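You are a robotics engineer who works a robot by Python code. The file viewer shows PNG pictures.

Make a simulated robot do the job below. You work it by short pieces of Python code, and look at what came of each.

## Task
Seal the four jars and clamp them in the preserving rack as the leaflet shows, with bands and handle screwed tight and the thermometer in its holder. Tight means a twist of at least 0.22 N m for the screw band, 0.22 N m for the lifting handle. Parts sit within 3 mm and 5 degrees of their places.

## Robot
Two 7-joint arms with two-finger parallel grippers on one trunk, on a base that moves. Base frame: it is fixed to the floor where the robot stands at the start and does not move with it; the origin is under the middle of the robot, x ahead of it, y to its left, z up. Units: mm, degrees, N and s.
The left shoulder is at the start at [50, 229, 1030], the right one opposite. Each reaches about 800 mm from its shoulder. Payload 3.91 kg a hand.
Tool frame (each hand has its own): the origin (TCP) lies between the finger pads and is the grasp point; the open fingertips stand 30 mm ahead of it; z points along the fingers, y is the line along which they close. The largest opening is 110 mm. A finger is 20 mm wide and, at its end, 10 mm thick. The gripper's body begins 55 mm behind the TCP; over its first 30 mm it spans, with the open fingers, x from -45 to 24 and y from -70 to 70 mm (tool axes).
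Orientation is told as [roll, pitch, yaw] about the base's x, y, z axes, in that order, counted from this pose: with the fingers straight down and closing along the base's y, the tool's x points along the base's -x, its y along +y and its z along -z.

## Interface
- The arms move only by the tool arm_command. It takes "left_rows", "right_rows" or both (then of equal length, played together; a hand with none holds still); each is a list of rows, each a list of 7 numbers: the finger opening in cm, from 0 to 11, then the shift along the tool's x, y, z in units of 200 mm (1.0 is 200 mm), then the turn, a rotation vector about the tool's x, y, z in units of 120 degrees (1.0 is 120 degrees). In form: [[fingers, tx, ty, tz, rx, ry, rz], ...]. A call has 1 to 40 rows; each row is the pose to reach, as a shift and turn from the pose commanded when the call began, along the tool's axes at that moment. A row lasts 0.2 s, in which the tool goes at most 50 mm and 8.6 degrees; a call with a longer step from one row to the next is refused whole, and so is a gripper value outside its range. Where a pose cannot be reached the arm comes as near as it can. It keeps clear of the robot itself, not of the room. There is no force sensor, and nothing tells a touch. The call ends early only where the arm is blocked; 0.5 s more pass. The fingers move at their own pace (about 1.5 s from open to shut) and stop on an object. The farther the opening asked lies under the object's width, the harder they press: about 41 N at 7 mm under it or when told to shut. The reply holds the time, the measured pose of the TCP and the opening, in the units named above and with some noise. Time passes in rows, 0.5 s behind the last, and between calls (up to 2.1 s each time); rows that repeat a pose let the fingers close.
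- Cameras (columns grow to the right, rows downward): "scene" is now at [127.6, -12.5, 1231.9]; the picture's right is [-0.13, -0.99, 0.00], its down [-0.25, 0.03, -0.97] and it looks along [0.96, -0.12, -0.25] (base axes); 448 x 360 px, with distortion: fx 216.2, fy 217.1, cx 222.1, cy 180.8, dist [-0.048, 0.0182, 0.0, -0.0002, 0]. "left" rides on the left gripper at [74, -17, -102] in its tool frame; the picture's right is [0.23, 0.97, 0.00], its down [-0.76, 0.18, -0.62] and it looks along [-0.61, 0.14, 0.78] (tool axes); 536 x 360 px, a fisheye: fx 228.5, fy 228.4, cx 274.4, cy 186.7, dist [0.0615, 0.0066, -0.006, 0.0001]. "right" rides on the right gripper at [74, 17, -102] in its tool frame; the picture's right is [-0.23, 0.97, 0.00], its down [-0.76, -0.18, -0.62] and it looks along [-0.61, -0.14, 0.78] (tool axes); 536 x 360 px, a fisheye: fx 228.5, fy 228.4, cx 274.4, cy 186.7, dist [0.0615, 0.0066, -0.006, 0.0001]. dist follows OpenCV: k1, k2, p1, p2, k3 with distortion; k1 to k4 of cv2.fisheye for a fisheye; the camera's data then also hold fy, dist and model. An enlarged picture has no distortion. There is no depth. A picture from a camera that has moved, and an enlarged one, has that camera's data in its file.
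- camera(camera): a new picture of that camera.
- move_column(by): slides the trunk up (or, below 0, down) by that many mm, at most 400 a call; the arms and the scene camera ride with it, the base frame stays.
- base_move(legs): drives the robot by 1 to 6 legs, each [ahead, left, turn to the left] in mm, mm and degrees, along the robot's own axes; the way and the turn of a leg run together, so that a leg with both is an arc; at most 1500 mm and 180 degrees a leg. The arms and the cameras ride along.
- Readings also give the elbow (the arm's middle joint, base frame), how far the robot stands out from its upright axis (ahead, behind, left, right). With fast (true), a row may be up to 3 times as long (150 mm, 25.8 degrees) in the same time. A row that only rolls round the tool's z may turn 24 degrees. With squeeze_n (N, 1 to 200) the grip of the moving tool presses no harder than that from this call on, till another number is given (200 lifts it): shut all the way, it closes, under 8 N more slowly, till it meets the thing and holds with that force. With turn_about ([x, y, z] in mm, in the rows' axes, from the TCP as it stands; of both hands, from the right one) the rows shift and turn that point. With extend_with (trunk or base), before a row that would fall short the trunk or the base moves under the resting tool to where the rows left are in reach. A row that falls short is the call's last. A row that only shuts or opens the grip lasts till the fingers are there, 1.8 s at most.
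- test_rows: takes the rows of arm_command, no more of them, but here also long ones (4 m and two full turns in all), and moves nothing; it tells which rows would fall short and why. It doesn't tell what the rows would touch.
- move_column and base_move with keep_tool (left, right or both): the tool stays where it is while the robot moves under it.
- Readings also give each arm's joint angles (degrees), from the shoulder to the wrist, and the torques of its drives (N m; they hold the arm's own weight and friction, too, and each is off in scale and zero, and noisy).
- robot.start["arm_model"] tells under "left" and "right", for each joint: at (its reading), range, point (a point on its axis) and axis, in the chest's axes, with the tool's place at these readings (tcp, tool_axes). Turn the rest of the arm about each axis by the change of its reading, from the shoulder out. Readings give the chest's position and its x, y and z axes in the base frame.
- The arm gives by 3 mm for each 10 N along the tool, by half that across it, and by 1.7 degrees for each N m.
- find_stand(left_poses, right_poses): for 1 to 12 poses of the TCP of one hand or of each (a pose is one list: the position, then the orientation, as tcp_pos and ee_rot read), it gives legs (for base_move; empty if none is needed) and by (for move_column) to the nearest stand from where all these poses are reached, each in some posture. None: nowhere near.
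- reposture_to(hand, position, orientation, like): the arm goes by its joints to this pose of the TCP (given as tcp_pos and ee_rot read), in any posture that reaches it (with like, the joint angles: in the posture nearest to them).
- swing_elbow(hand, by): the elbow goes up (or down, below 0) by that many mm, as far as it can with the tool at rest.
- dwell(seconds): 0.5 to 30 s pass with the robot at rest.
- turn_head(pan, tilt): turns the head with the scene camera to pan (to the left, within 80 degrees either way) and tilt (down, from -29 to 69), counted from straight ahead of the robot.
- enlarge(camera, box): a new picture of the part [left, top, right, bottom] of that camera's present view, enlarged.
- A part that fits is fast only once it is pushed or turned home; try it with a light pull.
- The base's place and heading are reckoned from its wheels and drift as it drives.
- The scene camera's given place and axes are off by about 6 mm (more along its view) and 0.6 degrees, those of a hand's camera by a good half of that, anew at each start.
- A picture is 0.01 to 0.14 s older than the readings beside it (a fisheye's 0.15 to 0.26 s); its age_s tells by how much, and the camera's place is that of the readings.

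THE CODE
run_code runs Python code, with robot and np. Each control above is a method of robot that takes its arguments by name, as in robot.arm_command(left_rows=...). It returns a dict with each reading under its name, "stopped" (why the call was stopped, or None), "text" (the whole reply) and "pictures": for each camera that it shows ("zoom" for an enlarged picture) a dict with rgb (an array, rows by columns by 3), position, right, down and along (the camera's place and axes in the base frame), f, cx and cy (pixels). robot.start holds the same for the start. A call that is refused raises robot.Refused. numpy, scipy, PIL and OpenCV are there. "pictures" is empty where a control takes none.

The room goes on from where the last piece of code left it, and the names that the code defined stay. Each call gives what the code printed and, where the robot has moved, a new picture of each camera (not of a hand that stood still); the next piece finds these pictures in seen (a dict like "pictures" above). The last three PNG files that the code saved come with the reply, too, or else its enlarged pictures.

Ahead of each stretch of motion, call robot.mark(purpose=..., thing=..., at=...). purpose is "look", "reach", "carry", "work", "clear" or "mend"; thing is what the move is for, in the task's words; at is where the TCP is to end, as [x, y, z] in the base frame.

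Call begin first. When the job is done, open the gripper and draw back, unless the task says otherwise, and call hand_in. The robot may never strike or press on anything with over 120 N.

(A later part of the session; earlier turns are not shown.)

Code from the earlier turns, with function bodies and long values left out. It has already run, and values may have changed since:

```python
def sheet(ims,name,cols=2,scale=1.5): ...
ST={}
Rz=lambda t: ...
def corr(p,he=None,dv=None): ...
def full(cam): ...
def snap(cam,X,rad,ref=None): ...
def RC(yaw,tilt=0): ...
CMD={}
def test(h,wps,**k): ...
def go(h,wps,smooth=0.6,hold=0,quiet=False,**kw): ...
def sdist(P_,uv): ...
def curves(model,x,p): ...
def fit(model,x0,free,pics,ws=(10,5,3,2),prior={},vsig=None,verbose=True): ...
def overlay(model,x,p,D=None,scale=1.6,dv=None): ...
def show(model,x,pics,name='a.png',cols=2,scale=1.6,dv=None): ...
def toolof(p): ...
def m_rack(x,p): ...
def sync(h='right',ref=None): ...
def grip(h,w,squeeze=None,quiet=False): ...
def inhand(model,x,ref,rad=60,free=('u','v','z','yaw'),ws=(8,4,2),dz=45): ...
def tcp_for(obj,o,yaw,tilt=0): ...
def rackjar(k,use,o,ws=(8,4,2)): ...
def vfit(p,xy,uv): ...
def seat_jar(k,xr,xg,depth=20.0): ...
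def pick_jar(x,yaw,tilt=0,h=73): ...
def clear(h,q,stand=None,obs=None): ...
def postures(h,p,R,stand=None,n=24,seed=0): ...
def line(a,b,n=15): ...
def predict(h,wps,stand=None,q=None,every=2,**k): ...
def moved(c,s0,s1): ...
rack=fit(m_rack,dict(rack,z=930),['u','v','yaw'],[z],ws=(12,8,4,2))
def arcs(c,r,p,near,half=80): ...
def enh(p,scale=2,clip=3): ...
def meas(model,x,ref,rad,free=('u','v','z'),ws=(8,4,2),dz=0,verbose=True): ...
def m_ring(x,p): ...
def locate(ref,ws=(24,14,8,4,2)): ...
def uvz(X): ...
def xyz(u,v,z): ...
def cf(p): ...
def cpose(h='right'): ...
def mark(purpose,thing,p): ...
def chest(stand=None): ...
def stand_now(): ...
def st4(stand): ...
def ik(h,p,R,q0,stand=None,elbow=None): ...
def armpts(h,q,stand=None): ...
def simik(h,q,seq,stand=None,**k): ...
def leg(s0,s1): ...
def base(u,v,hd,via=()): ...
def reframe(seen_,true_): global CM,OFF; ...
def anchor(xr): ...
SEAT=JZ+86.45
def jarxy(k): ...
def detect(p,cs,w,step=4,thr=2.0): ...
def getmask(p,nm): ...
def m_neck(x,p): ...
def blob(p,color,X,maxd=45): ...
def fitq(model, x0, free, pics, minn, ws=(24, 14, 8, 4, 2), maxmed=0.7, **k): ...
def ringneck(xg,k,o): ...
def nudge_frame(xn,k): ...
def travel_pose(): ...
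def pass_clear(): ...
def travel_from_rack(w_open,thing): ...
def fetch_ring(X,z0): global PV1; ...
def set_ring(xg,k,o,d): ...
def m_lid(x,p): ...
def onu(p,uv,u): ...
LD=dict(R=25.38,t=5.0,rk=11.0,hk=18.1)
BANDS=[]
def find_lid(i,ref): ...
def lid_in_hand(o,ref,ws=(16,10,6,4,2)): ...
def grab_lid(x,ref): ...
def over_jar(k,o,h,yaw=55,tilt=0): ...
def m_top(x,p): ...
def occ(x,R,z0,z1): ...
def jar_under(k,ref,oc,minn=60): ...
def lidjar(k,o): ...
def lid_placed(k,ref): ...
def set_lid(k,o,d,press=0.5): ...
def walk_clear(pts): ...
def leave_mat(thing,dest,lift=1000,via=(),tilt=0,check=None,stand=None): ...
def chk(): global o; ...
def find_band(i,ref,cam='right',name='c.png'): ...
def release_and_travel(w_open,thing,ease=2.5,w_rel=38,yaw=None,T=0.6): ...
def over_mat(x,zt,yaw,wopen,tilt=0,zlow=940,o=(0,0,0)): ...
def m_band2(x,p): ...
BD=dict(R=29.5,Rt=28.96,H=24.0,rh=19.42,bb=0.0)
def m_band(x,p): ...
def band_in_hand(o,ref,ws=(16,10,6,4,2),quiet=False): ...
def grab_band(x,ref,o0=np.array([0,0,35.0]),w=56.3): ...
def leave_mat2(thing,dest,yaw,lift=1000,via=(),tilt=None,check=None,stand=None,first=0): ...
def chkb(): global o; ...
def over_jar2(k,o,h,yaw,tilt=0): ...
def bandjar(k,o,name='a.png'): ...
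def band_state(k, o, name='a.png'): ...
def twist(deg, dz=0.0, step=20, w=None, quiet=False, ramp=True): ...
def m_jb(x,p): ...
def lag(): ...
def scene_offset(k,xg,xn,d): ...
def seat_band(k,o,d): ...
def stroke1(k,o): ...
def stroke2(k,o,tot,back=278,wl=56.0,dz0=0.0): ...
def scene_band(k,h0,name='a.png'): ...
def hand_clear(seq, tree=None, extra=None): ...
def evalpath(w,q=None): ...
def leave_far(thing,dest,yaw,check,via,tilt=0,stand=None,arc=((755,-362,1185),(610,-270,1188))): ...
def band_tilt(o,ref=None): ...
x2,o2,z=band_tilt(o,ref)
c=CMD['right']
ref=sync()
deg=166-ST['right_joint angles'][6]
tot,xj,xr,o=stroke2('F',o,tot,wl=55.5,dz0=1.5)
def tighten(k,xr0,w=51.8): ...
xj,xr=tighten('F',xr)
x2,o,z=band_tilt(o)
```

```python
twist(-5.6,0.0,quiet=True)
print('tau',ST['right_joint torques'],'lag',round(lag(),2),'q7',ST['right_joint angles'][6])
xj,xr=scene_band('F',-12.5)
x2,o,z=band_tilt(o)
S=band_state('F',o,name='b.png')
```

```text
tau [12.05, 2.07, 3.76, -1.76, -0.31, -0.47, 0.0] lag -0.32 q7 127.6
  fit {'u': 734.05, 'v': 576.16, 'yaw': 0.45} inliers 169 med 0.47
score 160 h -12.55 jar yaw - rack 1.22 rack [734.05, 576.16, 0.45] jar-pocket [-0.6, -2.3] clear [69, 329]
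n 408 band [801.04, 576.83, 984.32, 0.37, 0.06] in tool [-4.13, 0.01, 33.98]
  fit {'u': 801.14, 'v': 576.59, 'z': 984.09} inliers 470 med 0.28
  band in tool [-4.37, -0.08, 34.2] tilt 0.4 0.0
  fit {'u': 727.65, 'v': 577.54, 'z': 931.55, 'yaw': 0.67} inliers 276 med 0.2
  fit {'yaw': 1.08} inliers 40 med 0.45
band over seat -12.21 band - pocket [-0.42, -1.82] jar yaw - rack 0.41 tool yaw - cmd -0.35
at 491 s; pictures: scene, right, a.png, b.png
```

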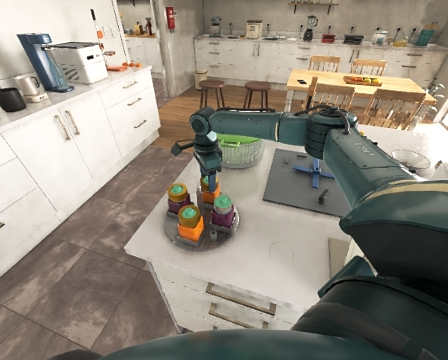

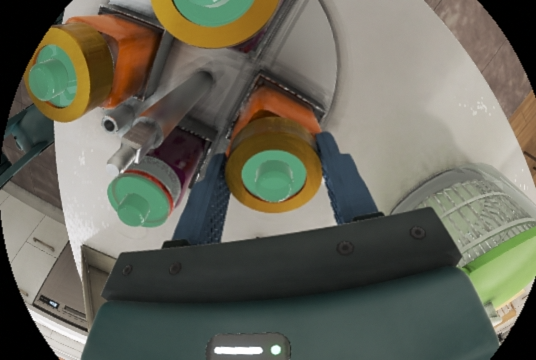

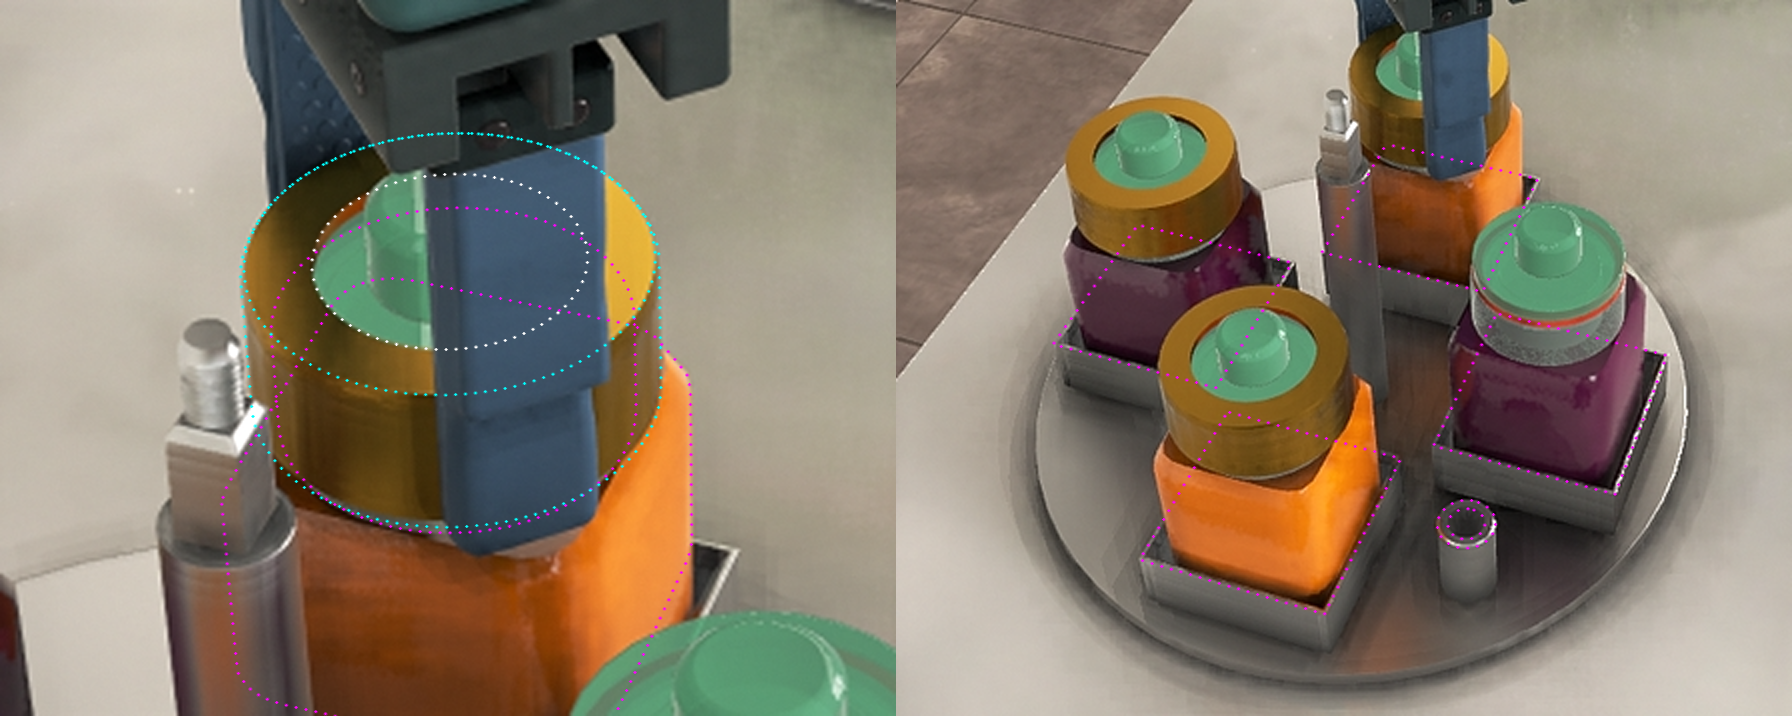

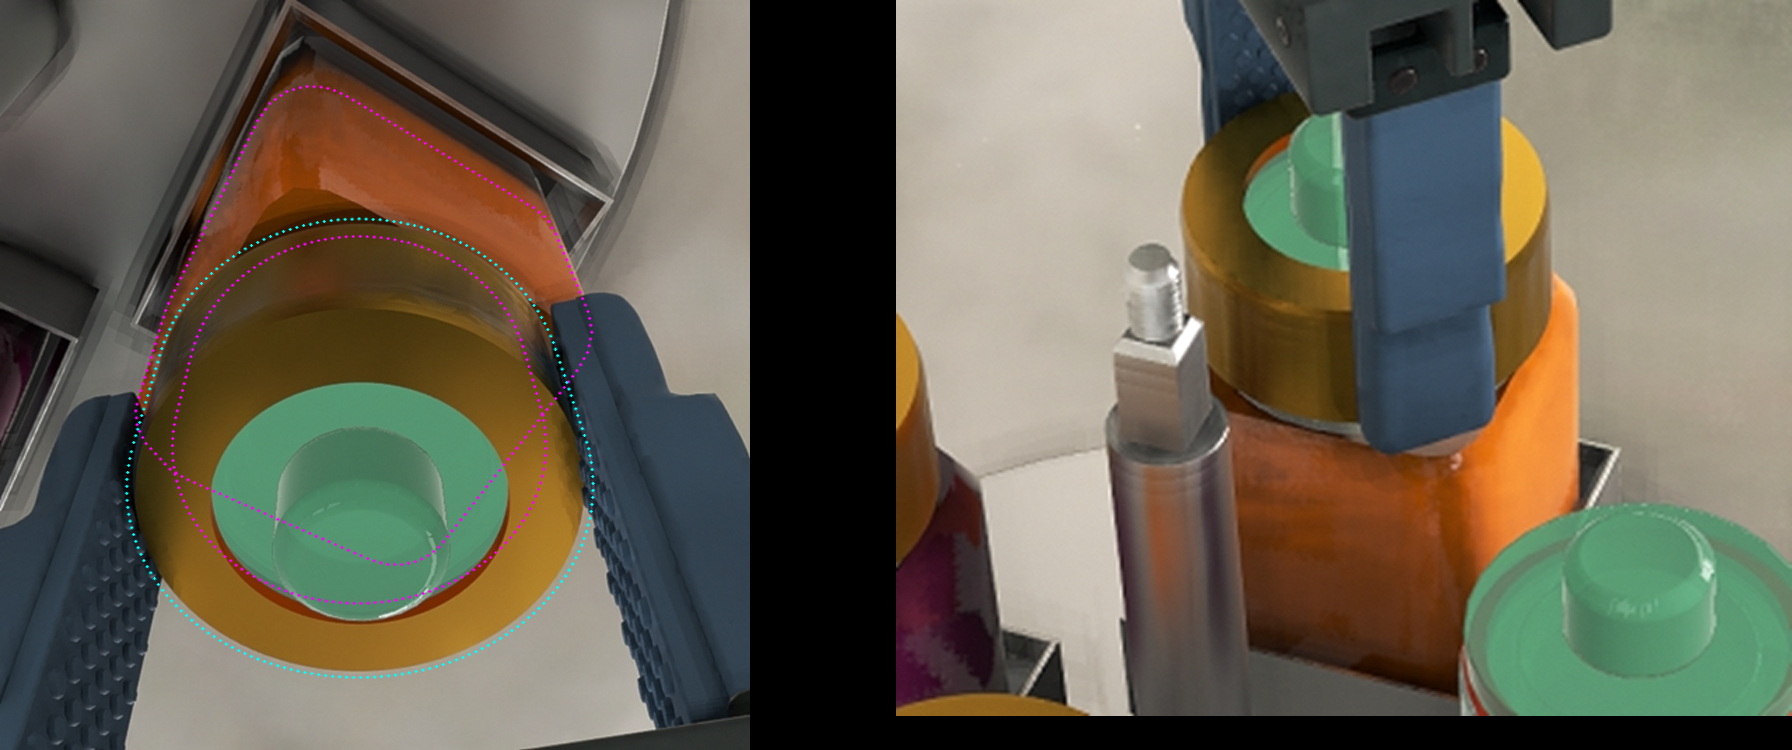

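```python
sync()
go('right',[dict(p=CMD['right']['p']+[0.3,2.4,0.3],v=12)],smooth=0.1)
S=band_state('F',o,name='b.png')
# how far can the arm reach with upright fingers, for different trunk heights
q0=np.array(ST['right_joint angles'])
for cz in (1284,1230,1180):
    for tilt in (0,6,10):
        best=0
        for r in range(570,660,2):
            st=[278,-450,76,cz];sh=np.array([278,-450,0])+Rz(76)@[50,-229,0]
            p=np.array([sh[0]+r*np.cos(.1),sh[1]+r*np.sin(.1),940])
            q,e,el=ik('right',p,RC(0,tilt),np.array([65,80,-115,28,130,-63,15.]),st)
            if e<.3 and q[3]>14: best=r
        print(cz,tilt,best)
```

```text
actual-cmd [-2.4, 1.36, 1.07] [0.14, -0.23, -0.35]
t=492.2 right tcp [ 800.4  579.3 1017.3] err [ 2.1 -2.8 -1.3] rot err [-0.02, 0.26, 0.33] w 57.1 elbow [ 732.7  292.6 1251.3] chest z 1283.2
  q [ 82.   43.3 -91.1  69.8  86.8 -81.9 126.5] tau [11.59, 1.0, 4.64, -0.71, 0.04, 0.12, 0.06] 
  fit {'u': 803.69, 'v': 576.51, 'z': 982.64} inliers 472 med 0.24
  band in tool [-4.28, 0.04, 34.04] tilt 0.1 0.3
  fit {'u': 728.73, 'v': 577.16, 'z': 930.31, 'yaw': 0.54} inliers 281 med 0.23
  fit {'yaw': 1.34} inliers 31 med 0.86
band over seat -12.43 band - pocket [1.04, -1.34] jar yaw - rack 0.8 tool yaw - cmd 0.26
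1284 0 590
1284 6 610
1284 10 622
1230 0 602
1230 6 620
1230 10 634
1180 0 608
1180 6 626
1180 10 640
at 492 s; pictures: scene, b.png
```

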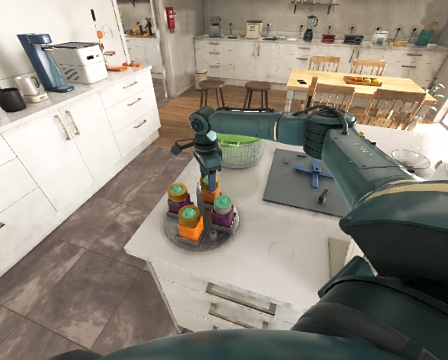

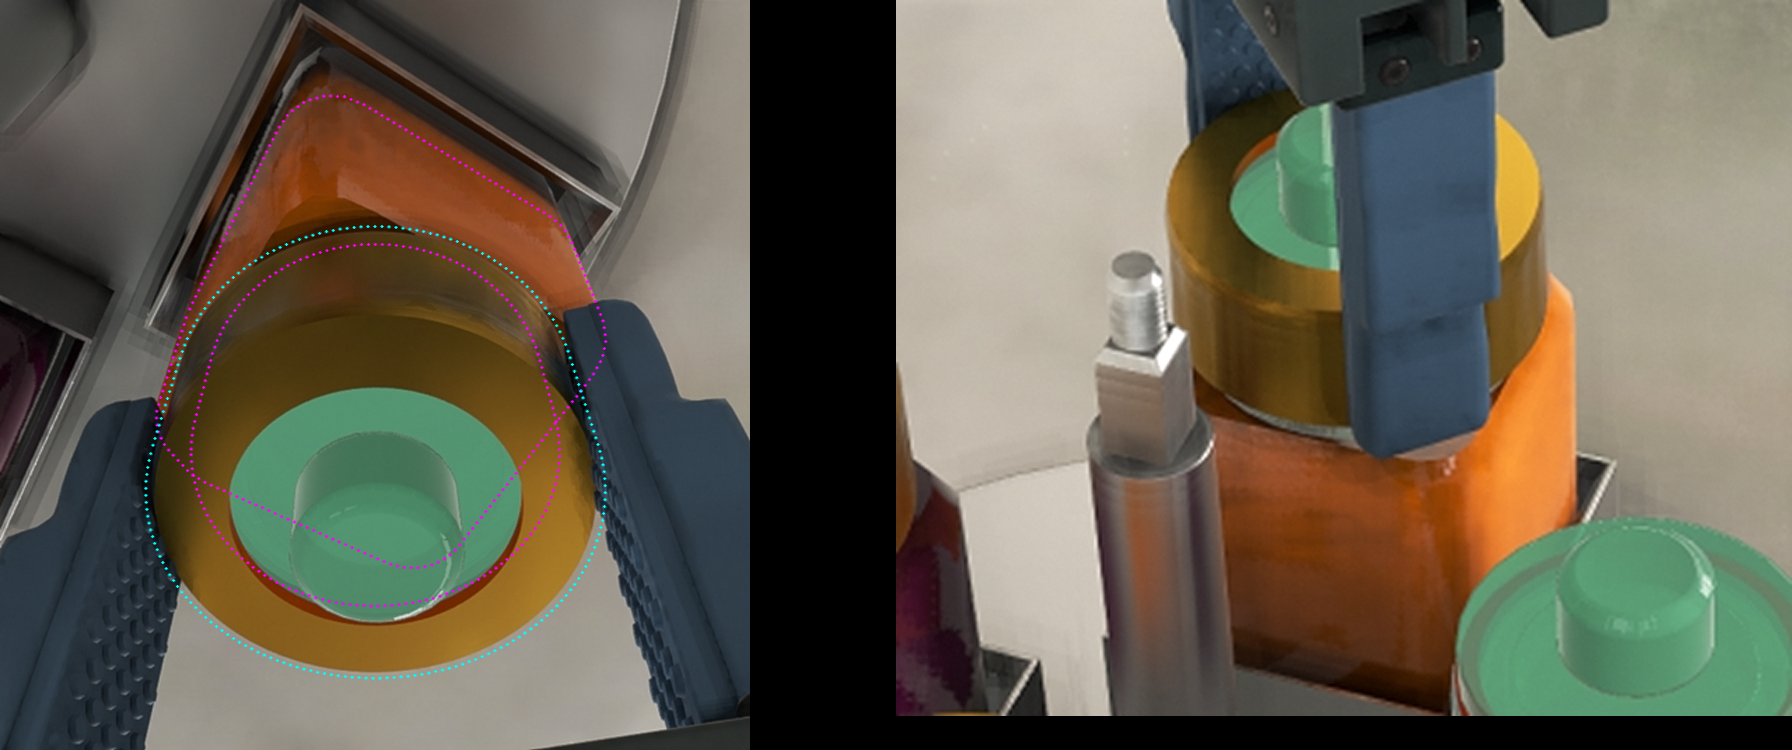

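```python
release_and_travel(74,'screw band on the far jar',ease=0.5,w_rel=74,yaw=70,T=0.5)
mark('reach','fourth screw band',[*BANDS[0],941])
base(208,-425,57)
ref=sync()
xb,p=find_band(0,ref,'scene');sheet([overlay(m_band,xb,p,scale=1)],'c.png',cols=1,scale=1)
tgt=(xb['u']-6-838,xb['v']-80,76);print(tgt);walk_clear([tgt])
```

```text
rows 20 min clearance [ 73 291] at row [ 0 14] max err 0.0 end q [ 92.6  50.8 -86.1 113.9  93.9 -94.7  47.1] end clear [ 84 292]
clearance on the walk [55 57]
stand [ 206.2 -422.4   57.4] 
actual-cmd [4.5, -3.03, -2.24] [-0.12, -0.15, 0.31]
blob (np.float64(4.523316321684372), array([1121.7, -403.1,  922. ]), 47.16255569458008)
  fit {'u': 1126.66, 'v': -402.41} inliers 306 med 0.3
reach 708 drift [0.4, 0.4]
(282.6570313689001, -482.40536928937433, 76)
walk clearance [[69, 131]]
at 502 s; pictures: scene, right, left, c.png
```

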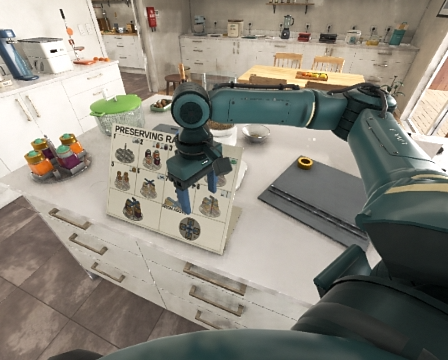

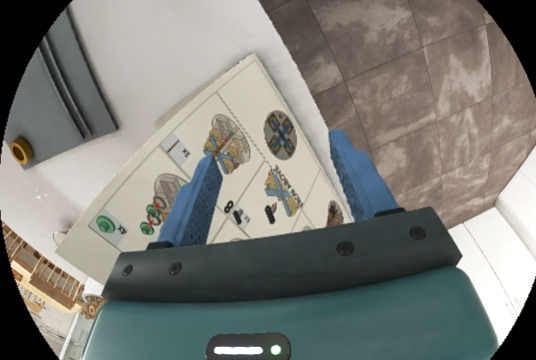

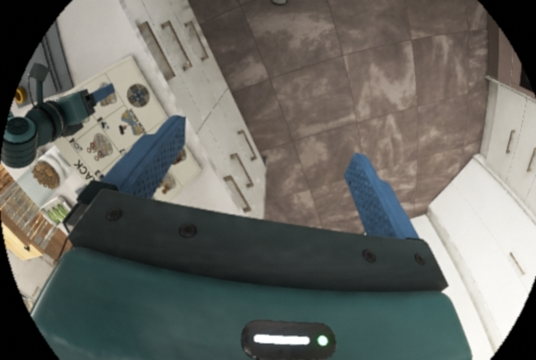

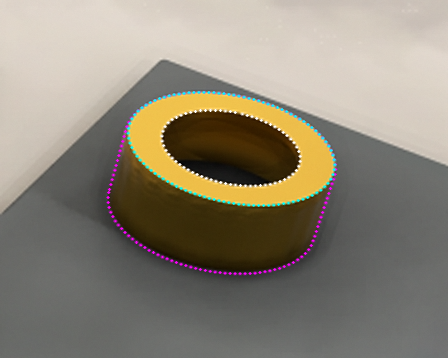

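```python
base(280,-483,76)
ref=sync()
x=dict(xb,u=xb['u']-6.5,v=xb['v']+3.5)
YW,TL=160,-10
Rg=RC(YW,TL);o0=np.array([0,0,22.])+Rg.T@[0,0,-13.];print('o0',o0)
G=tcp_for([x['u'],x['v'],906.5],o0,YW,TL);T=G+[0,0,36]
c,Ax=chest();sh=c+Ax@[50,-229,0];print('reach',np.hypot(*(G-sh)[:2]))
w=[dict(p=(612,-266,1190),yaw=100),dict(p=(760,-360,1188),yaw=114),dict(p=[T[0]-70,T[1]-10,1050],yaw=148,tilt=TL),dict(p=T+[0,0,25],yaw=YW,v=150),dict(p=T,v=90)]
print(evalpath(w),evalpath(w+[dict(p=G+[2,0,-2])]),test('right',w+[dict(p=G+[3,0,-3])])[1]);predict('right',w+[dict(p=G)]);
```

```text
stand [ 279.7 -482.4   76.1] 
actual-cmd [-0.99, 1.39, 0.58] [0.17, 0.14, -0.05]
o0 [-2.3  0.  34.8]
reach 609.4826913679815
{'rows': 24, 'arm': [77, 127], 'hand': 47, 'err': 0.0, 'j4': 137, 'j7': -130} {'rows': 25, 'arm': [77, 127], 'hand': 47, 'err': 0.0, 'j4': 137, 'j7': -136} every row is in reach
rows 25 min clearance [ 78 127] at row [ 7 13] max err 0.0 end q [  67.2   75.1 -111.6   28.   120.1  -58.5 -134.6] end clear [193 181]
at 504 s; pictures: scene, right, left
```

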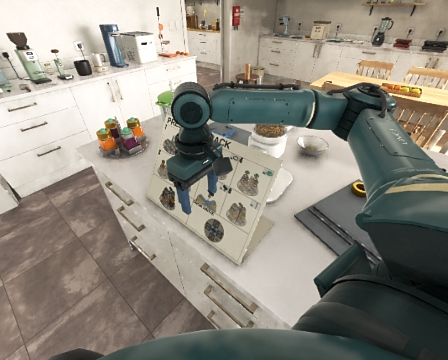

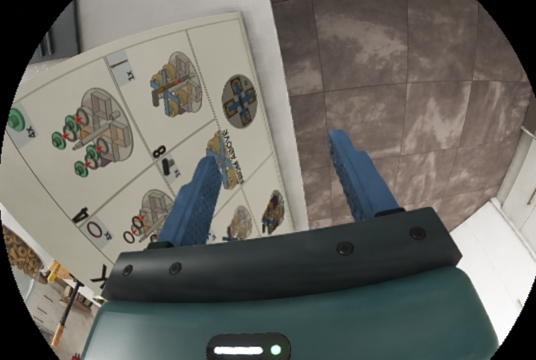

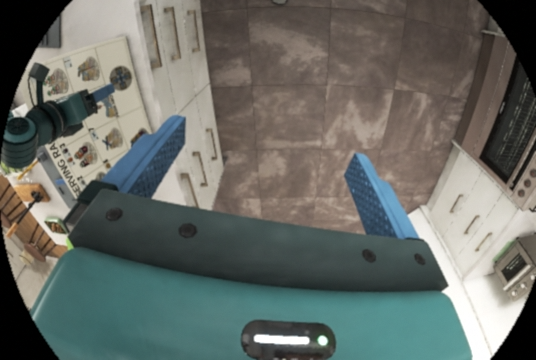

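```python
YW,TL=165,-8
Rg=RC(YW,TL);o0=np.array([0,0,22.])+Rg.T@[0,0,-13.]
G=tcp_for([x['u'],x['v'],906.5],o0,YW,TL);T=G+[0,0,36]
w=[dict(p=(612,-266,1190),yaw=100),dict(p=(760,-360,1188),yaw=116),dict(p=[T[0]-70,T[1]-10,1050],yaw=152,tilt=TL),dict(p=T+[0,0,25],yaw=YW,v=150),dict(p=T,v=90)]
e=evalpath(w);txt=test('right',w+[dict(p=G+[3,0,-3])])[1];print(e,txt);assert 'every row' in txt and e['hand']>35
go('right',w)
ref=sync();z=snap('right',[x['u'],x['v'],920],46,ref)
x=fitq(m_band,x,['u','v','z'],[z],150,ws=(30,16,8,4,2));show(m_band,x,[z],cols=1)
```

```text
{'rows': 24, 'arm': [77, 128], 'hand': 46, 'err': 0.0, 'j4': 137, 'j7': -139} every row is in reach
t=509.2 right tcp [1120.3 -401.   980.8] err [ 3.1 -2.9  3.5] rot err [-0.22, -0.05, -0.1] w 74.2 elbow [ 822.9 -495.9 1259.7] chest z 1285.1
  q [  71.6   79.2 -103.7   31.2  110.5  -65.  -138.7] tau [4.88, 5.71, 2.43, -3.04, -0.05, 0.28, 0.17] 
actual-cmd [1.58, -0.71, 3.64] [-0.29, -0.12, -0.22]
  fit {'u': 1119.81, 'v': -397.56, 'z': 906.09} inliers 576 med 0.23
at 509 s; pictures: scene, right, a.png
```

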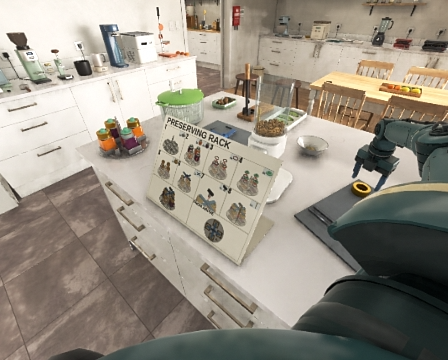

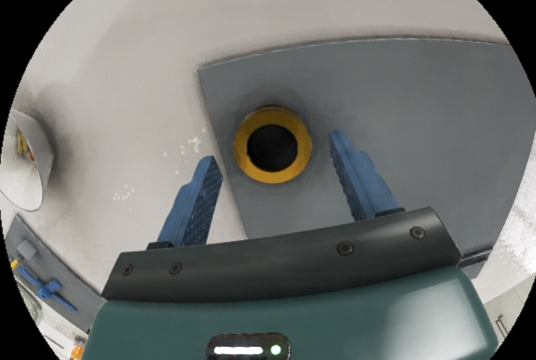

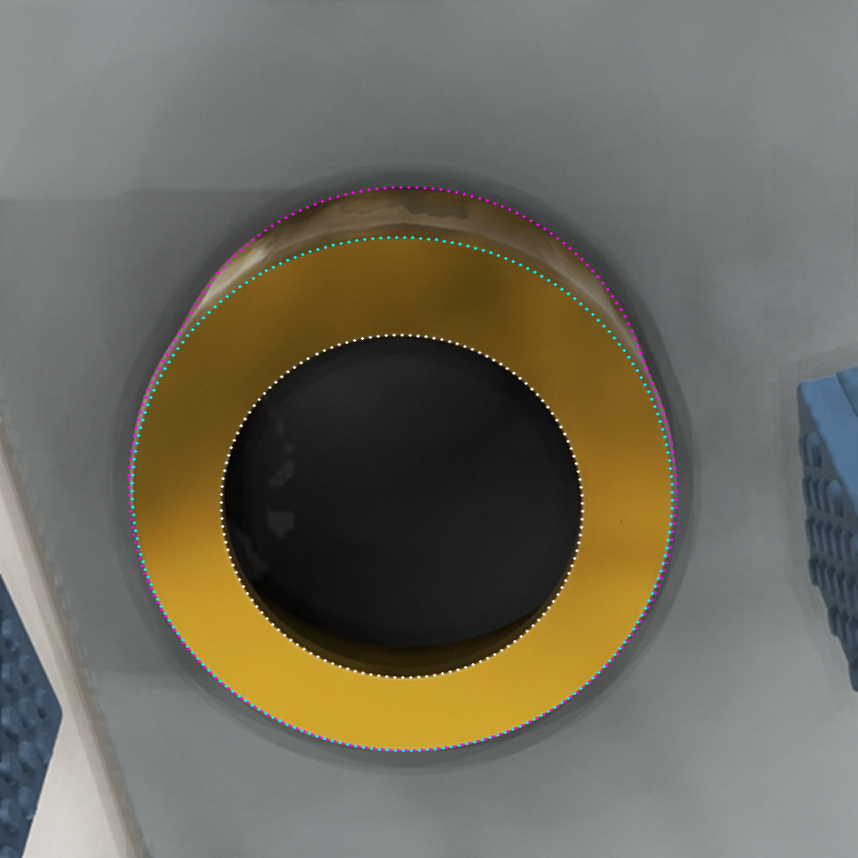

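```python
o0=np.array([0,0,23.])+Rg.T@[0,0,-14.]
xg,o=grab_band(x,ref,o0=o0,w=55.5)
for st in ([206,320,55],[206,385,55],[206,400,52]):
    p=tcp_for([*jarxy('R'),SEAT-8],o,200,TL)
    for yw in (215,125,35,-55):
        q,e,el=ik('right',tcp_for([*jarxy('R'),SEAT-8],o,yw,TL),RC(yw,TL),np.array([82,55,-90,100,85,-85,45-(yw-55.)]),st+[1284]);print(st,yw,q,round(e,2),el,clear('right',q,st+[1284]))
```

```text
t=512.1 right tcp [1116.3 -397.9  942.4] err [-0.3 -1.3 -0.5] rot err [-0.04, 0.22, 0.43] w 58.8 elbow [ 820.  -477.5 1231.9] chest z 1286.1
  q [  61.9   74.3 -102.    24.9  118.6  -61.3 -142.2] tau [5.05, 7.96, 1.57, -4.46, -0.01, 0.14, 0.16] 
actual-cmd [-0.98, 0.62, -0.0] [0.18, 0.29, 0.33]
  fit {'u': 1120.21, 'v': -397.04, 'z': 907.64} inliers 525 med 0.2
  band in tool [-0.18, -0.02, 35.53] tilt -0.1 -0.3
[206, 320, 55] 215 [  79.9   66.   -91.5  109.2   75.2  -77.8 -114.9] 0.0 [ 729.1  188.2 1258.2] [39, 245]
[206, 320, 55] 125 [ 82.1  58.1 -93.  100.4  80.4 -88.3 -26.8] 0.0 [ 731.8  231.3 1258.1] [45, 279]
[206, 320, 55] 35 [ 80.1  59.5 -89.9  93.5  91.  -86.6  53.7] 0.0 [ 731.4  223.1 1254.1] [39, 272]
[206, 320, 55] -55 [ 78.4  67.5 -89.  102.2  88.3 -75.  144.2] 0.0 [ 727.7  179.8 1256.8] [36, 239]
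[206, 385, 55] 215 [  79.    78.3  -92.3  118.4   74.5  -75.7 -117.5] 0.0 [ 713.9  188.9 1267.4] [51, 254]
[206, 385, 55] 125 [ 80.9  70.1 -93.1 111.1  79.1 -87.3 -27.9] 0.0 [ 725.8  231.8 1263.3] [51, 283]
[206, 385, 55] 35 [ 79.6  71.3 -90.9 103.8  90.6 -85.2  52.2] 0.0 [ 724.3  225.1 1262.4] [49, 278]
[206, 385, 55] -55 [ 78.4  79.4 -90.9 110.9  88.7 -73.  140.8] 0.0 [ 711.9  183.3 1268.3] [50, 251]
[206, 400, 52] 215 [  79.1   76.1  -92.3  117.9   74.5  -76.  -118.9] 0.0 [ 707.2  188.4 1265.5] [52, 258]
[206, 400, 52] 125 [ 81.2  67.9 -93.3 110.7  78.8 -87.5 -29. ] 0.0 [ 719.8  231.3 1262.1] [51, 286]
[206, 400, 52] 35 [ 79.8  69.  -90.9 103.3  90.3 -85.7  51.1] 0.0 [ 718.3  225.5 1260.6] [49, 281]
[206, 400, 52] -55 [ 78.3  77.1 -90.6 110.3  88.6 -73.6 139.6] 0.0 [ 705.4  183.7 1265.8] [50, 255]
at 512 s; pictures: scene, right, a.png
```

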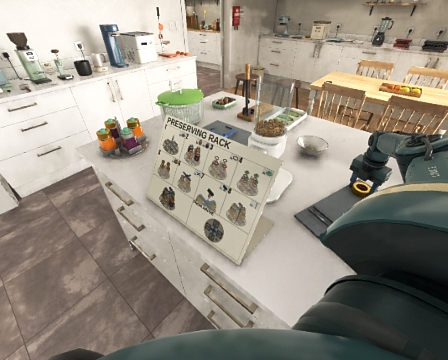

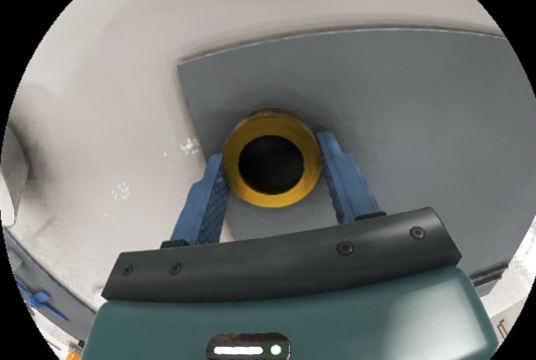

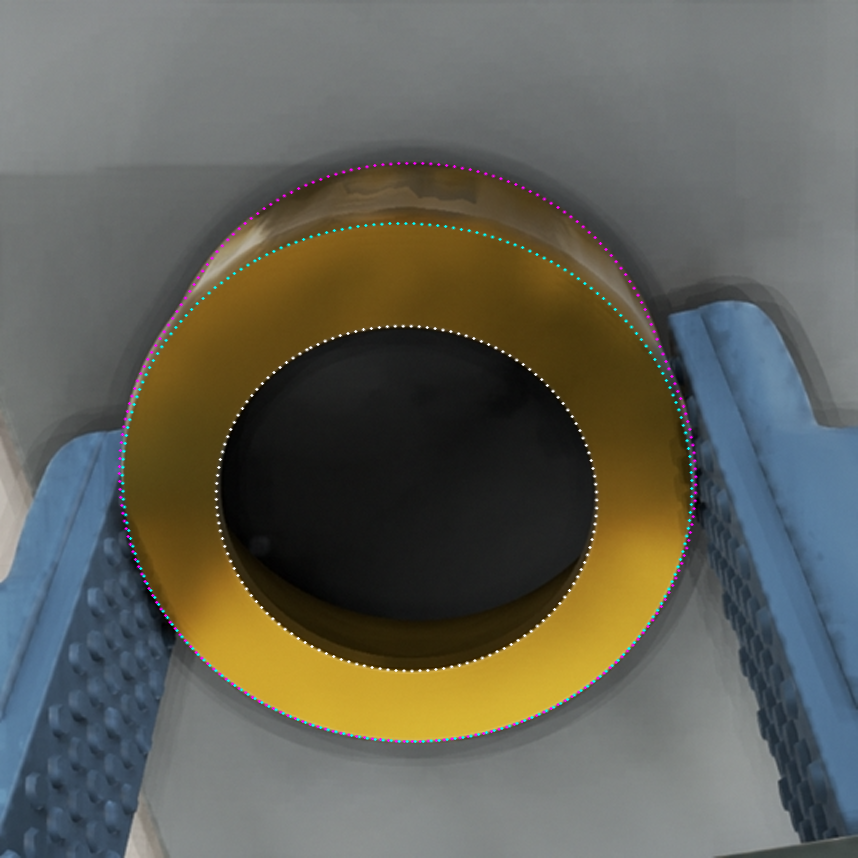

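```python
pl=uvz(ST['left_tcp_pos']) if 'left_tcp_pos' in ST else None
print([k for k in ST if k.startswith('left')]);c,Ax=chest();pl,_=cpose('left');print('left tcp in chest',Ax.T@(pl-c),'elbow',Ax.T@(uvz(ST['left_elbow'])-c))
for st in ([206,320,55],[150,360,55],[206,440,50],[206,480,45],[160,440,50],[150,480,45],[206,520,40],[130,400,55]):
    out=[]
    for yw in (215,125,35,-55):
        p=tcp_for([*jarxy('R'),SEAT-8],o,yw,TL)
        for ez in (1265,1205):
            best=None
            q,e,el=ik('right',p,RC(yw,TL),np.array([82 if ez>1250 else 66,60,-90 if ez>1250 else -72,105,80,-85,45-(yw-55.)]),st+[1284])
            out.append((round(el[2]),clear('right',q,st+[1284])[0],round(q[3]),round(e,1)))
    print(st,el[:2],out)
```

```text
['left_tcp_pos', 'left_ee_rot', 'left_width', 'left_joint angles', 'left_joint torques', 'left_elbow']
left tcp in chest [313.6 160.7 138.3] elbow [218.8 408.9 184.7]
[206, 320, 55] [723.3 177. ] [(1257, 38, 109, np.float64(0.0)), (1228, 13, 109, np.float64(0.0)), (1256, 43, 100, np.float64(0.0)), (1224, 13, 100, np.float64(0.0)), (1252, 37, 94, np.float64(0.0)), (1222, 9, 94, np.float64(0.0)), (1256, 35, 102, np.float64(0.0)), (1228, 12, 102, np.float64(0.0))]
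[150, 360, 55] [662.9 188.9] [(1264, 70, 104, np.float64(0.0)), (1241, 58, 104, np.float64(0.0)), (1261, 71, 96, np.float64(0.0)), (1233, 53, 96, np.float64(0.0)), (1257, 68, 88, np.float64(0.0)), (1230, 52, 88, np.float64(0.0)), (1261, 66, 96, np.float64(0.0)), (1239, 53, 96, np.float64(0.0))]
[206, 440, 50] [686.5 185.3] [(1269, 62, 121, np.float64(0.0)), (1255, 52, 121, np.float64(0.0)), (1264, 57, 114, np.float64(0.0)), (1240, 37, 114, np.float64(0.0)), (1263, 56, 107, np.float64(0.0)), (1240, 37, 107, np.float64(0.0)), (1270, 61, 113, np.float64(0.0)), (1256, 51, 113, np.float64(0.0))]
[206, 480, 45] [665.6 189.9] [(1269, 73, 121, np.float64(0.0)), (1254, 64, 121, np.float64(0.0)), (1263, 65, 115, np.float64(0.0)), (1239, 47, 115, np.float64(0.0)), (1262, 64, 107, np.float64(0.0)), (1238, 47, 107, np.float64(0.0)), (1268, 70, 113, np.float64(0.0)), (1253, 61, 113, np.float64(0.0))]
[160, 440, 50] [645.5 196.1] [(1269, 86, 112, np.float64(0.0)), (1254, 78, 112, np.float64(0.0)), (1264, 81, 105, np.float64(0.0)), (1240, 67, 105, np.float64(0.0)), (1262, 80, 96, np.float64(0.0)), (1238, 66, 96, np.float64(0.0)), (1268, 81, 103, np.float64(0.0)), (1251, 73, 103, np.float64(0.0))]
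[150, 480, 45] [618.4 206.6] [(1267, 104, 109, np.float64(0.0)), (1250, 98, 109, np.float64(0.0)), (1264, 100, 103, np.float64(0.0)), (1238, 88, 103, np.float64(0.0)), (1260, 98, 94, np.float64(0.0)), (1235, 87, 94, np.float64(0.0)), (1265, 97, 100, np.float64(0.0)), (1246, 89, 100, np.float64(0.0))]
[206, 520, 40] [642.6 197. ] [(1268, 88, 120, np.float64(0.0)), (1252, 80, 120, np.float64(0.0)), (1263, 77, 115, np.float64(0.0)), (1238, 62, 115, np.float64(0.0)), (1261, 76, 107, np.float64(0.0)), (1236, 61, 107, np.float64(0.0)), (1267, 82, 112, np.float64(0.0)), (1250, 74, 112, np.float64(0.0))]
[130, 400, 55] [635.2 200.1] [(1269, 94, 105, np.float64(0.0)), (1255, 87, 105, np.float64(0.0)), (1265, 92, 98, np.float64(0.0)), (1242, 79, 98, np.float64(0.0)), (1262, 91, 88, np.float64(0.0)), (1239, 78, 88, np.float64(0.0)), (1267, 87, 95, np.float64(0.0)), (1251, 80, 95, np.float64(0.0))]
at 512 s; pictures: none, as the robot has not moved
```

```python
def chkb():
    global o
    o_=o;_,o,_=band_in_hand(o,full('right'));assert np.linalg.norm(o-o_)<1.5
ref=leave_far('fourth screw band',[*jarxy('R'),1018],185,chkb,[(206,-420,57)],tilt=CMD['right']['tilt'],stand=(150,360,55),arc=((760,-360,1190),(612,-266,1192)))
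def locate_scene(bias=(6.3,-1.2)):
    rs=full('scene');zr=snap('scene',[rack['u'],rack['v'],935],135,rs);zr['use']='RNLF';best=None
    for du in (-8,0,8):
        for dv in (-8,0,8,16):
            try: x=fit(m_rack,dict(rack,u=rack['u']+du,v=rack['v']+dv),['u','v','yaw'],[zr],ws=(14,10,6,3,2),verbose=False)
            except Exception: continue
            r=np.concatenate([np.abs(sdist(P_,f['uv'])) for f,P_ in zip(curves(m_rack,x,corr(zr)),fit.D[0]) if len(P_)]);n_=(r<0.7).sum()
            if best is None or n_>best[0]: best=(n_,x)
    x=best[1];print('inliers',best[0],[round(x[a],2) for a in('u','v','yaw')]);sheet([overlay(m_rack,x,zr,scale=2)],'b.png',cols=1,scale=1)
    return dict(x,u=x['u']-bias[0],v=x['v']-bias[1],yaw=x['yaw']+0.12)
xr=locate_scene()
```

```text
{'rows': 25, 'arm': [72, 118], 'hand': 45, 'err': 0.0, 'j4': 141, 'j7': -141} every row is in reach
  fit {'u': 578.11, 'v': -129.2, 'z': 1091.22} inliers 524 med 0.17
  band in tool [-0.23, 0.03, 35.42] tilt -0.0 -0.0
walk clearance [[74, 131], [55, 92]]
stand [154.4 371.6  54.7] 
actual-cmd [1.4, -4.63, -1.91] [-0.36, -0.15, -0.05]
inliers 142 [728.33, 581.67, 1.05]
at 523 s; pictures: scene, right, left, b.png
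```

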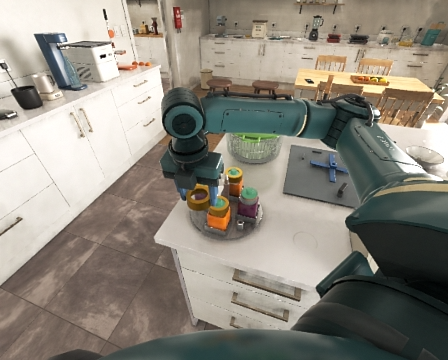

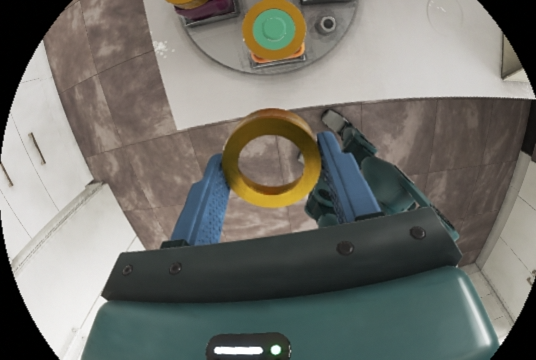

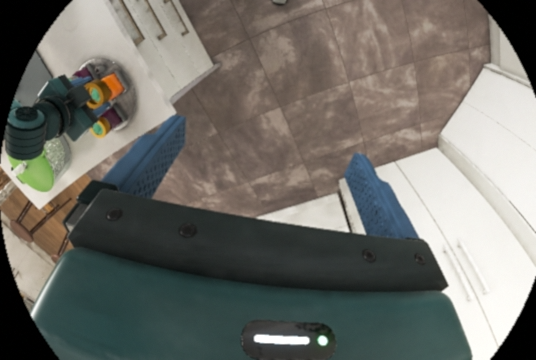

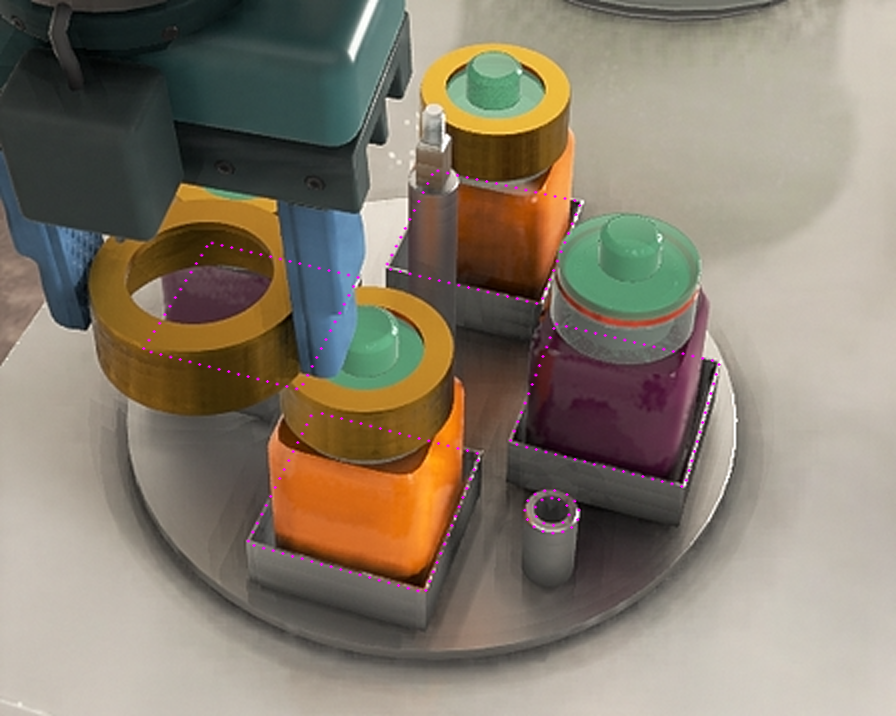

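```python
anchor(xr)
TLc=CMD['right']['tilt'];tp=tcp_for([*jarxy('R'),SEAT+24],o,212,TLc)
w=[dict(p=[tp[0],tp[1],1116],yaw=205),dict(p=tp+[0,0,8],v=110,yaw=212),dict(p=tp,v=60)]
print(evalpath(w),test('right',w)[1]);go('right',w)
xg,xn,o,d=bandjar('R',o)
ds,e,n=scene_offset('R',xg,xn,d)
```

```text
reframed by [6.17, -7.87, -0.62] stand [158.3 369.9  54.1]
{'rows': 11, 'arm': [71, 280], 'hand': 210, 'err': 0.0, 'j4': 118, 'j7': -124} every row is in reach
t=525.9 right tcp [ 721.9  501.8 1054.4] err [-2.9  2.5  0.5] rot err [-0.08, -0.06, -0.21] w 58.8 elbow [ 670.9  190.3 1259.2] chest z 1285.7
  q [  74.6   73.4  -79.8  107.6   77.7  -82.6 -123.2] tau [8.41, 2.93, 5.66, -0.38, -0.1, 0.25, 0.16] 
actual-cmd [-1.9, 2.14, 1.28] [-0.05, 0.03, -0.1]
  fit {'u': 726.76, 'v': 503.92, 'z': 1019.89} inliers 508 med 0.28
  band in tool [-0.34, -0.06, 35.55] tilt -0.0 -0.4
  fit {'u': 727.95, 'v': 573.39, 'z': 929.74, 'yaw': 0.49} inliers 217 med 0.41
  fit {'u': 727.29, 'v': 500.84, 'yaw': 0.96} inliers 121 med 0.37
u=727.28(0.07) v=500.83(0.10) z=907.99(0.23) yaw=0.99(0.44) | n=143 med=0.36px
  jar - pocket [-1.3, 1.36]
band - seat [-0.52, 3.08, 25.44]
  fit {'u': 731.35, 'v': 500.81} inliers 256 med 0.46
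  fit {'u': 733.77, 'v': 501.15, 'yaw': 1.68, 'du': -2.99, 'dv': 2.7} inliers 319 med 0.22
scene offset [-2.99, 2.7] across scene/hand 3.17 3.13 along -2.48 0.02
at 526 s; pictures: scene, right, a.png, b.png
```

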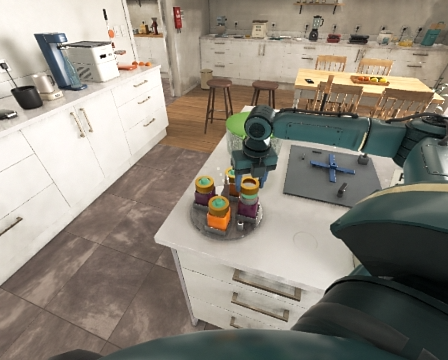

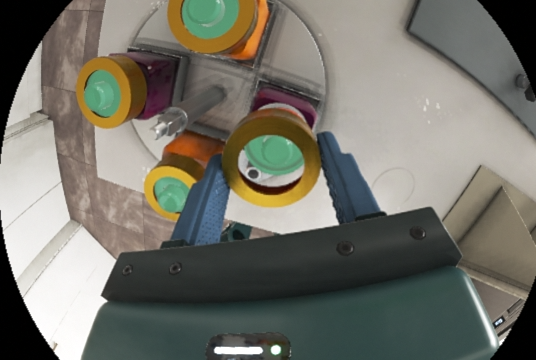

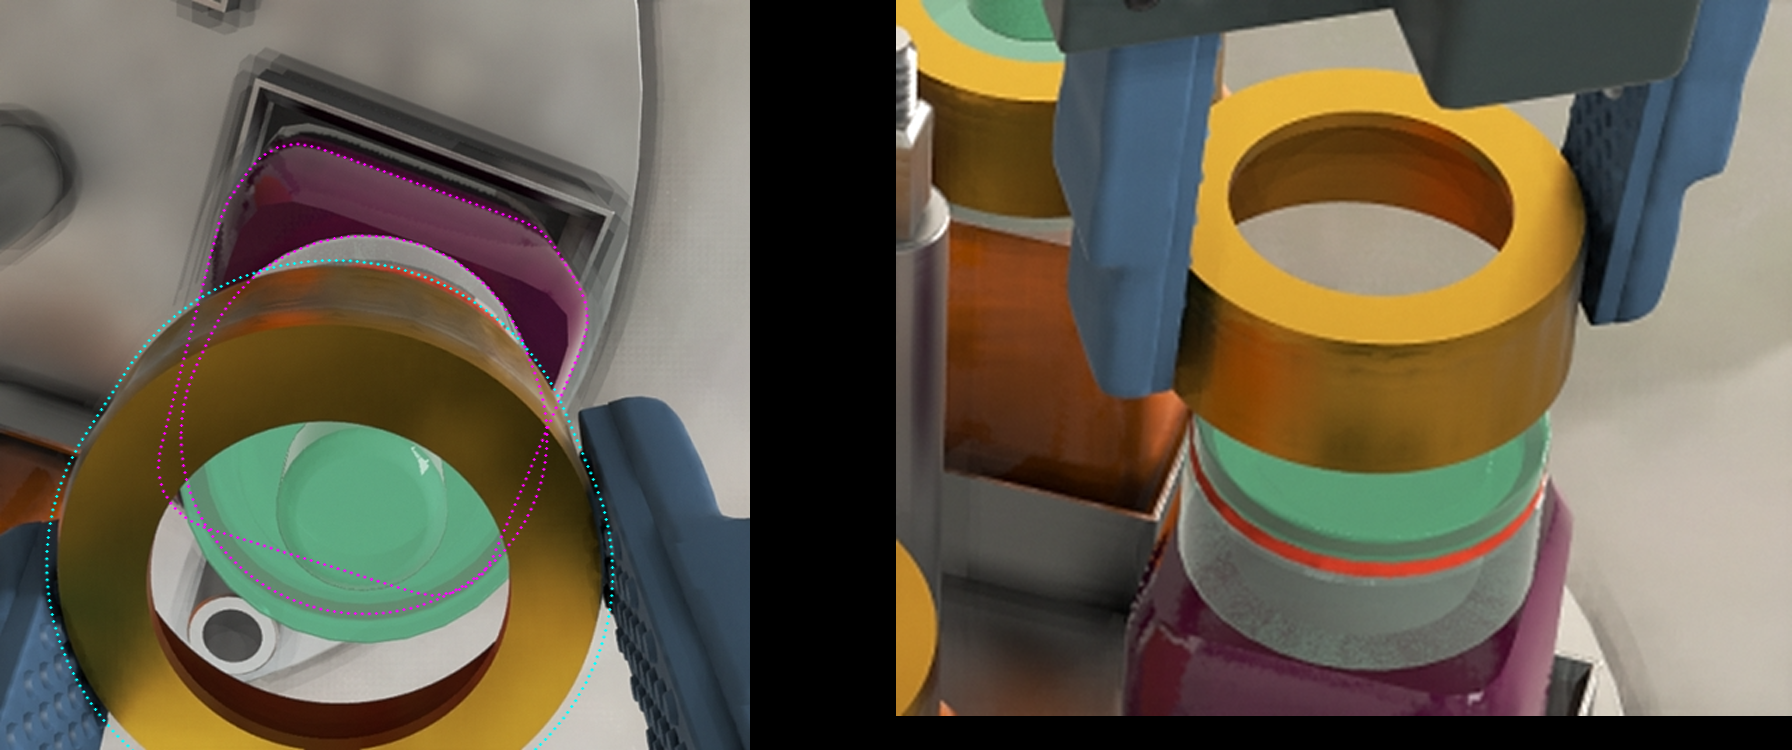

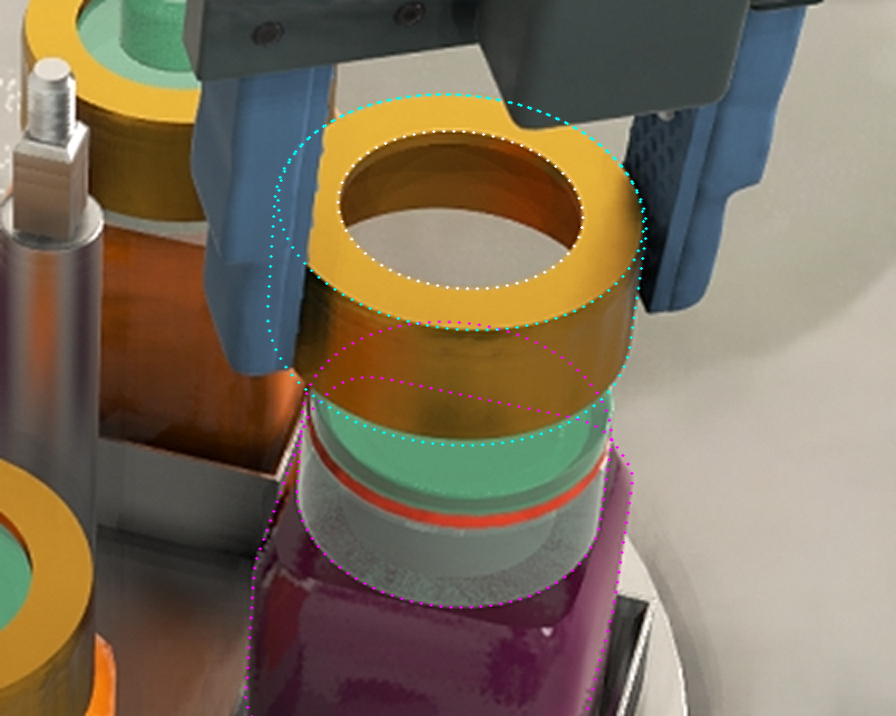

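```python
d=np.array([-0.7,3.05,24.5]);c=CMD['right']['p'].copy()
go('right',[dict(p=c-d+[0,0,12.5],v=25)],smooth=0.3)
def band_lid(k,o):
    ref=sync();xg,o,z=band_in_hand(o,ref);C=jarxy(k)
    zr=snap('right',[(rack['u']+C[0])/2,(rack['v']+C[1])/2,930],105,ref);zr['use']='RNLF'
    xr=fitq(m_rack,rack,['u','v','z','yaw'],[zr],70,ws=(16,10,6,3,2),maxmed=.9)
    z['masks']=('blue','gold');zl=xr['z']+64.75+3.0
    xl=fitq(m_lid,dict(LD,u=xg['u'],v=xg['v'],z=zl),['u','v'],[z],60,ws=(16,10,6,4,2),maxmed=1)
    xl2=fit(m_lid,xl,['u','v','z'],[z],ws=(3,2))
    d=np.array([xg['u']-xl['u'],xg['v']-xl['v'],xg['z']-zl+3]);print('band - lid',np.round(d,2).tolist(),'free z',np.round([xg['u']-xl2['u'],xg['v']-xl2['v'],xg['z']-xl2['z']+3],2).tolist())
    sheet([overlay(m_lid,xl,z,scale=1.5)],'a.png',cols=1,scale=1);return xg,xl,o,d
xg,xl,o,d=band_lid('R',o)
ds,e,n=scene_offset('R',xg,dict(xn,u=xl['u'],v=xl['v']),d)
```

```text
t=527.1 right tcp [ 724.9  496.8 1043.7] err [ 1.3 -1.6  0.6] rot err [0.08, -0.13, 0.0] w 58.8 elbow [ 670.7  187.6 1259.9] chest z 1285.7
  q [  73.3   73.9  -80.3  107.5   77.   -80.8 -123.4] tau [8.06, 2.04, 5.94, -0.68, -0.11, 0.2, 0.2] 
actual-cmd [2.5, -0.73, 1.02] [-0.03, 0.01, -0.1]
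  fit {'u': 729.96, 'v': 500.12, 'z': 1008.9} inliers 481 med 0.22
  band in tool [-0.34, -0.06, 35.56] tilt -0.1 -0.4
  fit {'u': 730.21, 'v': 574.13, 'z': 929.06, 'yaw': 0.49} inliers 219 med 0.32
  fit {'u': 727.79, 'v': 500.97} inliers 150 med 0.38
u=727.86(0.23) v=500.98(0.09) z=996.93(0.44) | n=157 med=0.36px
band - lid [2.17, -0.85, 15.09] free z [2.11, -0.86, 14.97]
  fit {'u': 729.52, 'v': 500.26} inliers 242 med 0.52
  fit {'u': 733.82, 'v': 500.91, 'yaw': 1.46, 'du': -2.17, 'dv': -1.55} inliers 305 med 0.25
scene offset [-2.17, -1.55] across scene/hand -1.17 -1.19 along -2.39 2.0
at 527 s; pictures: scene, right, a.png, b.png
```

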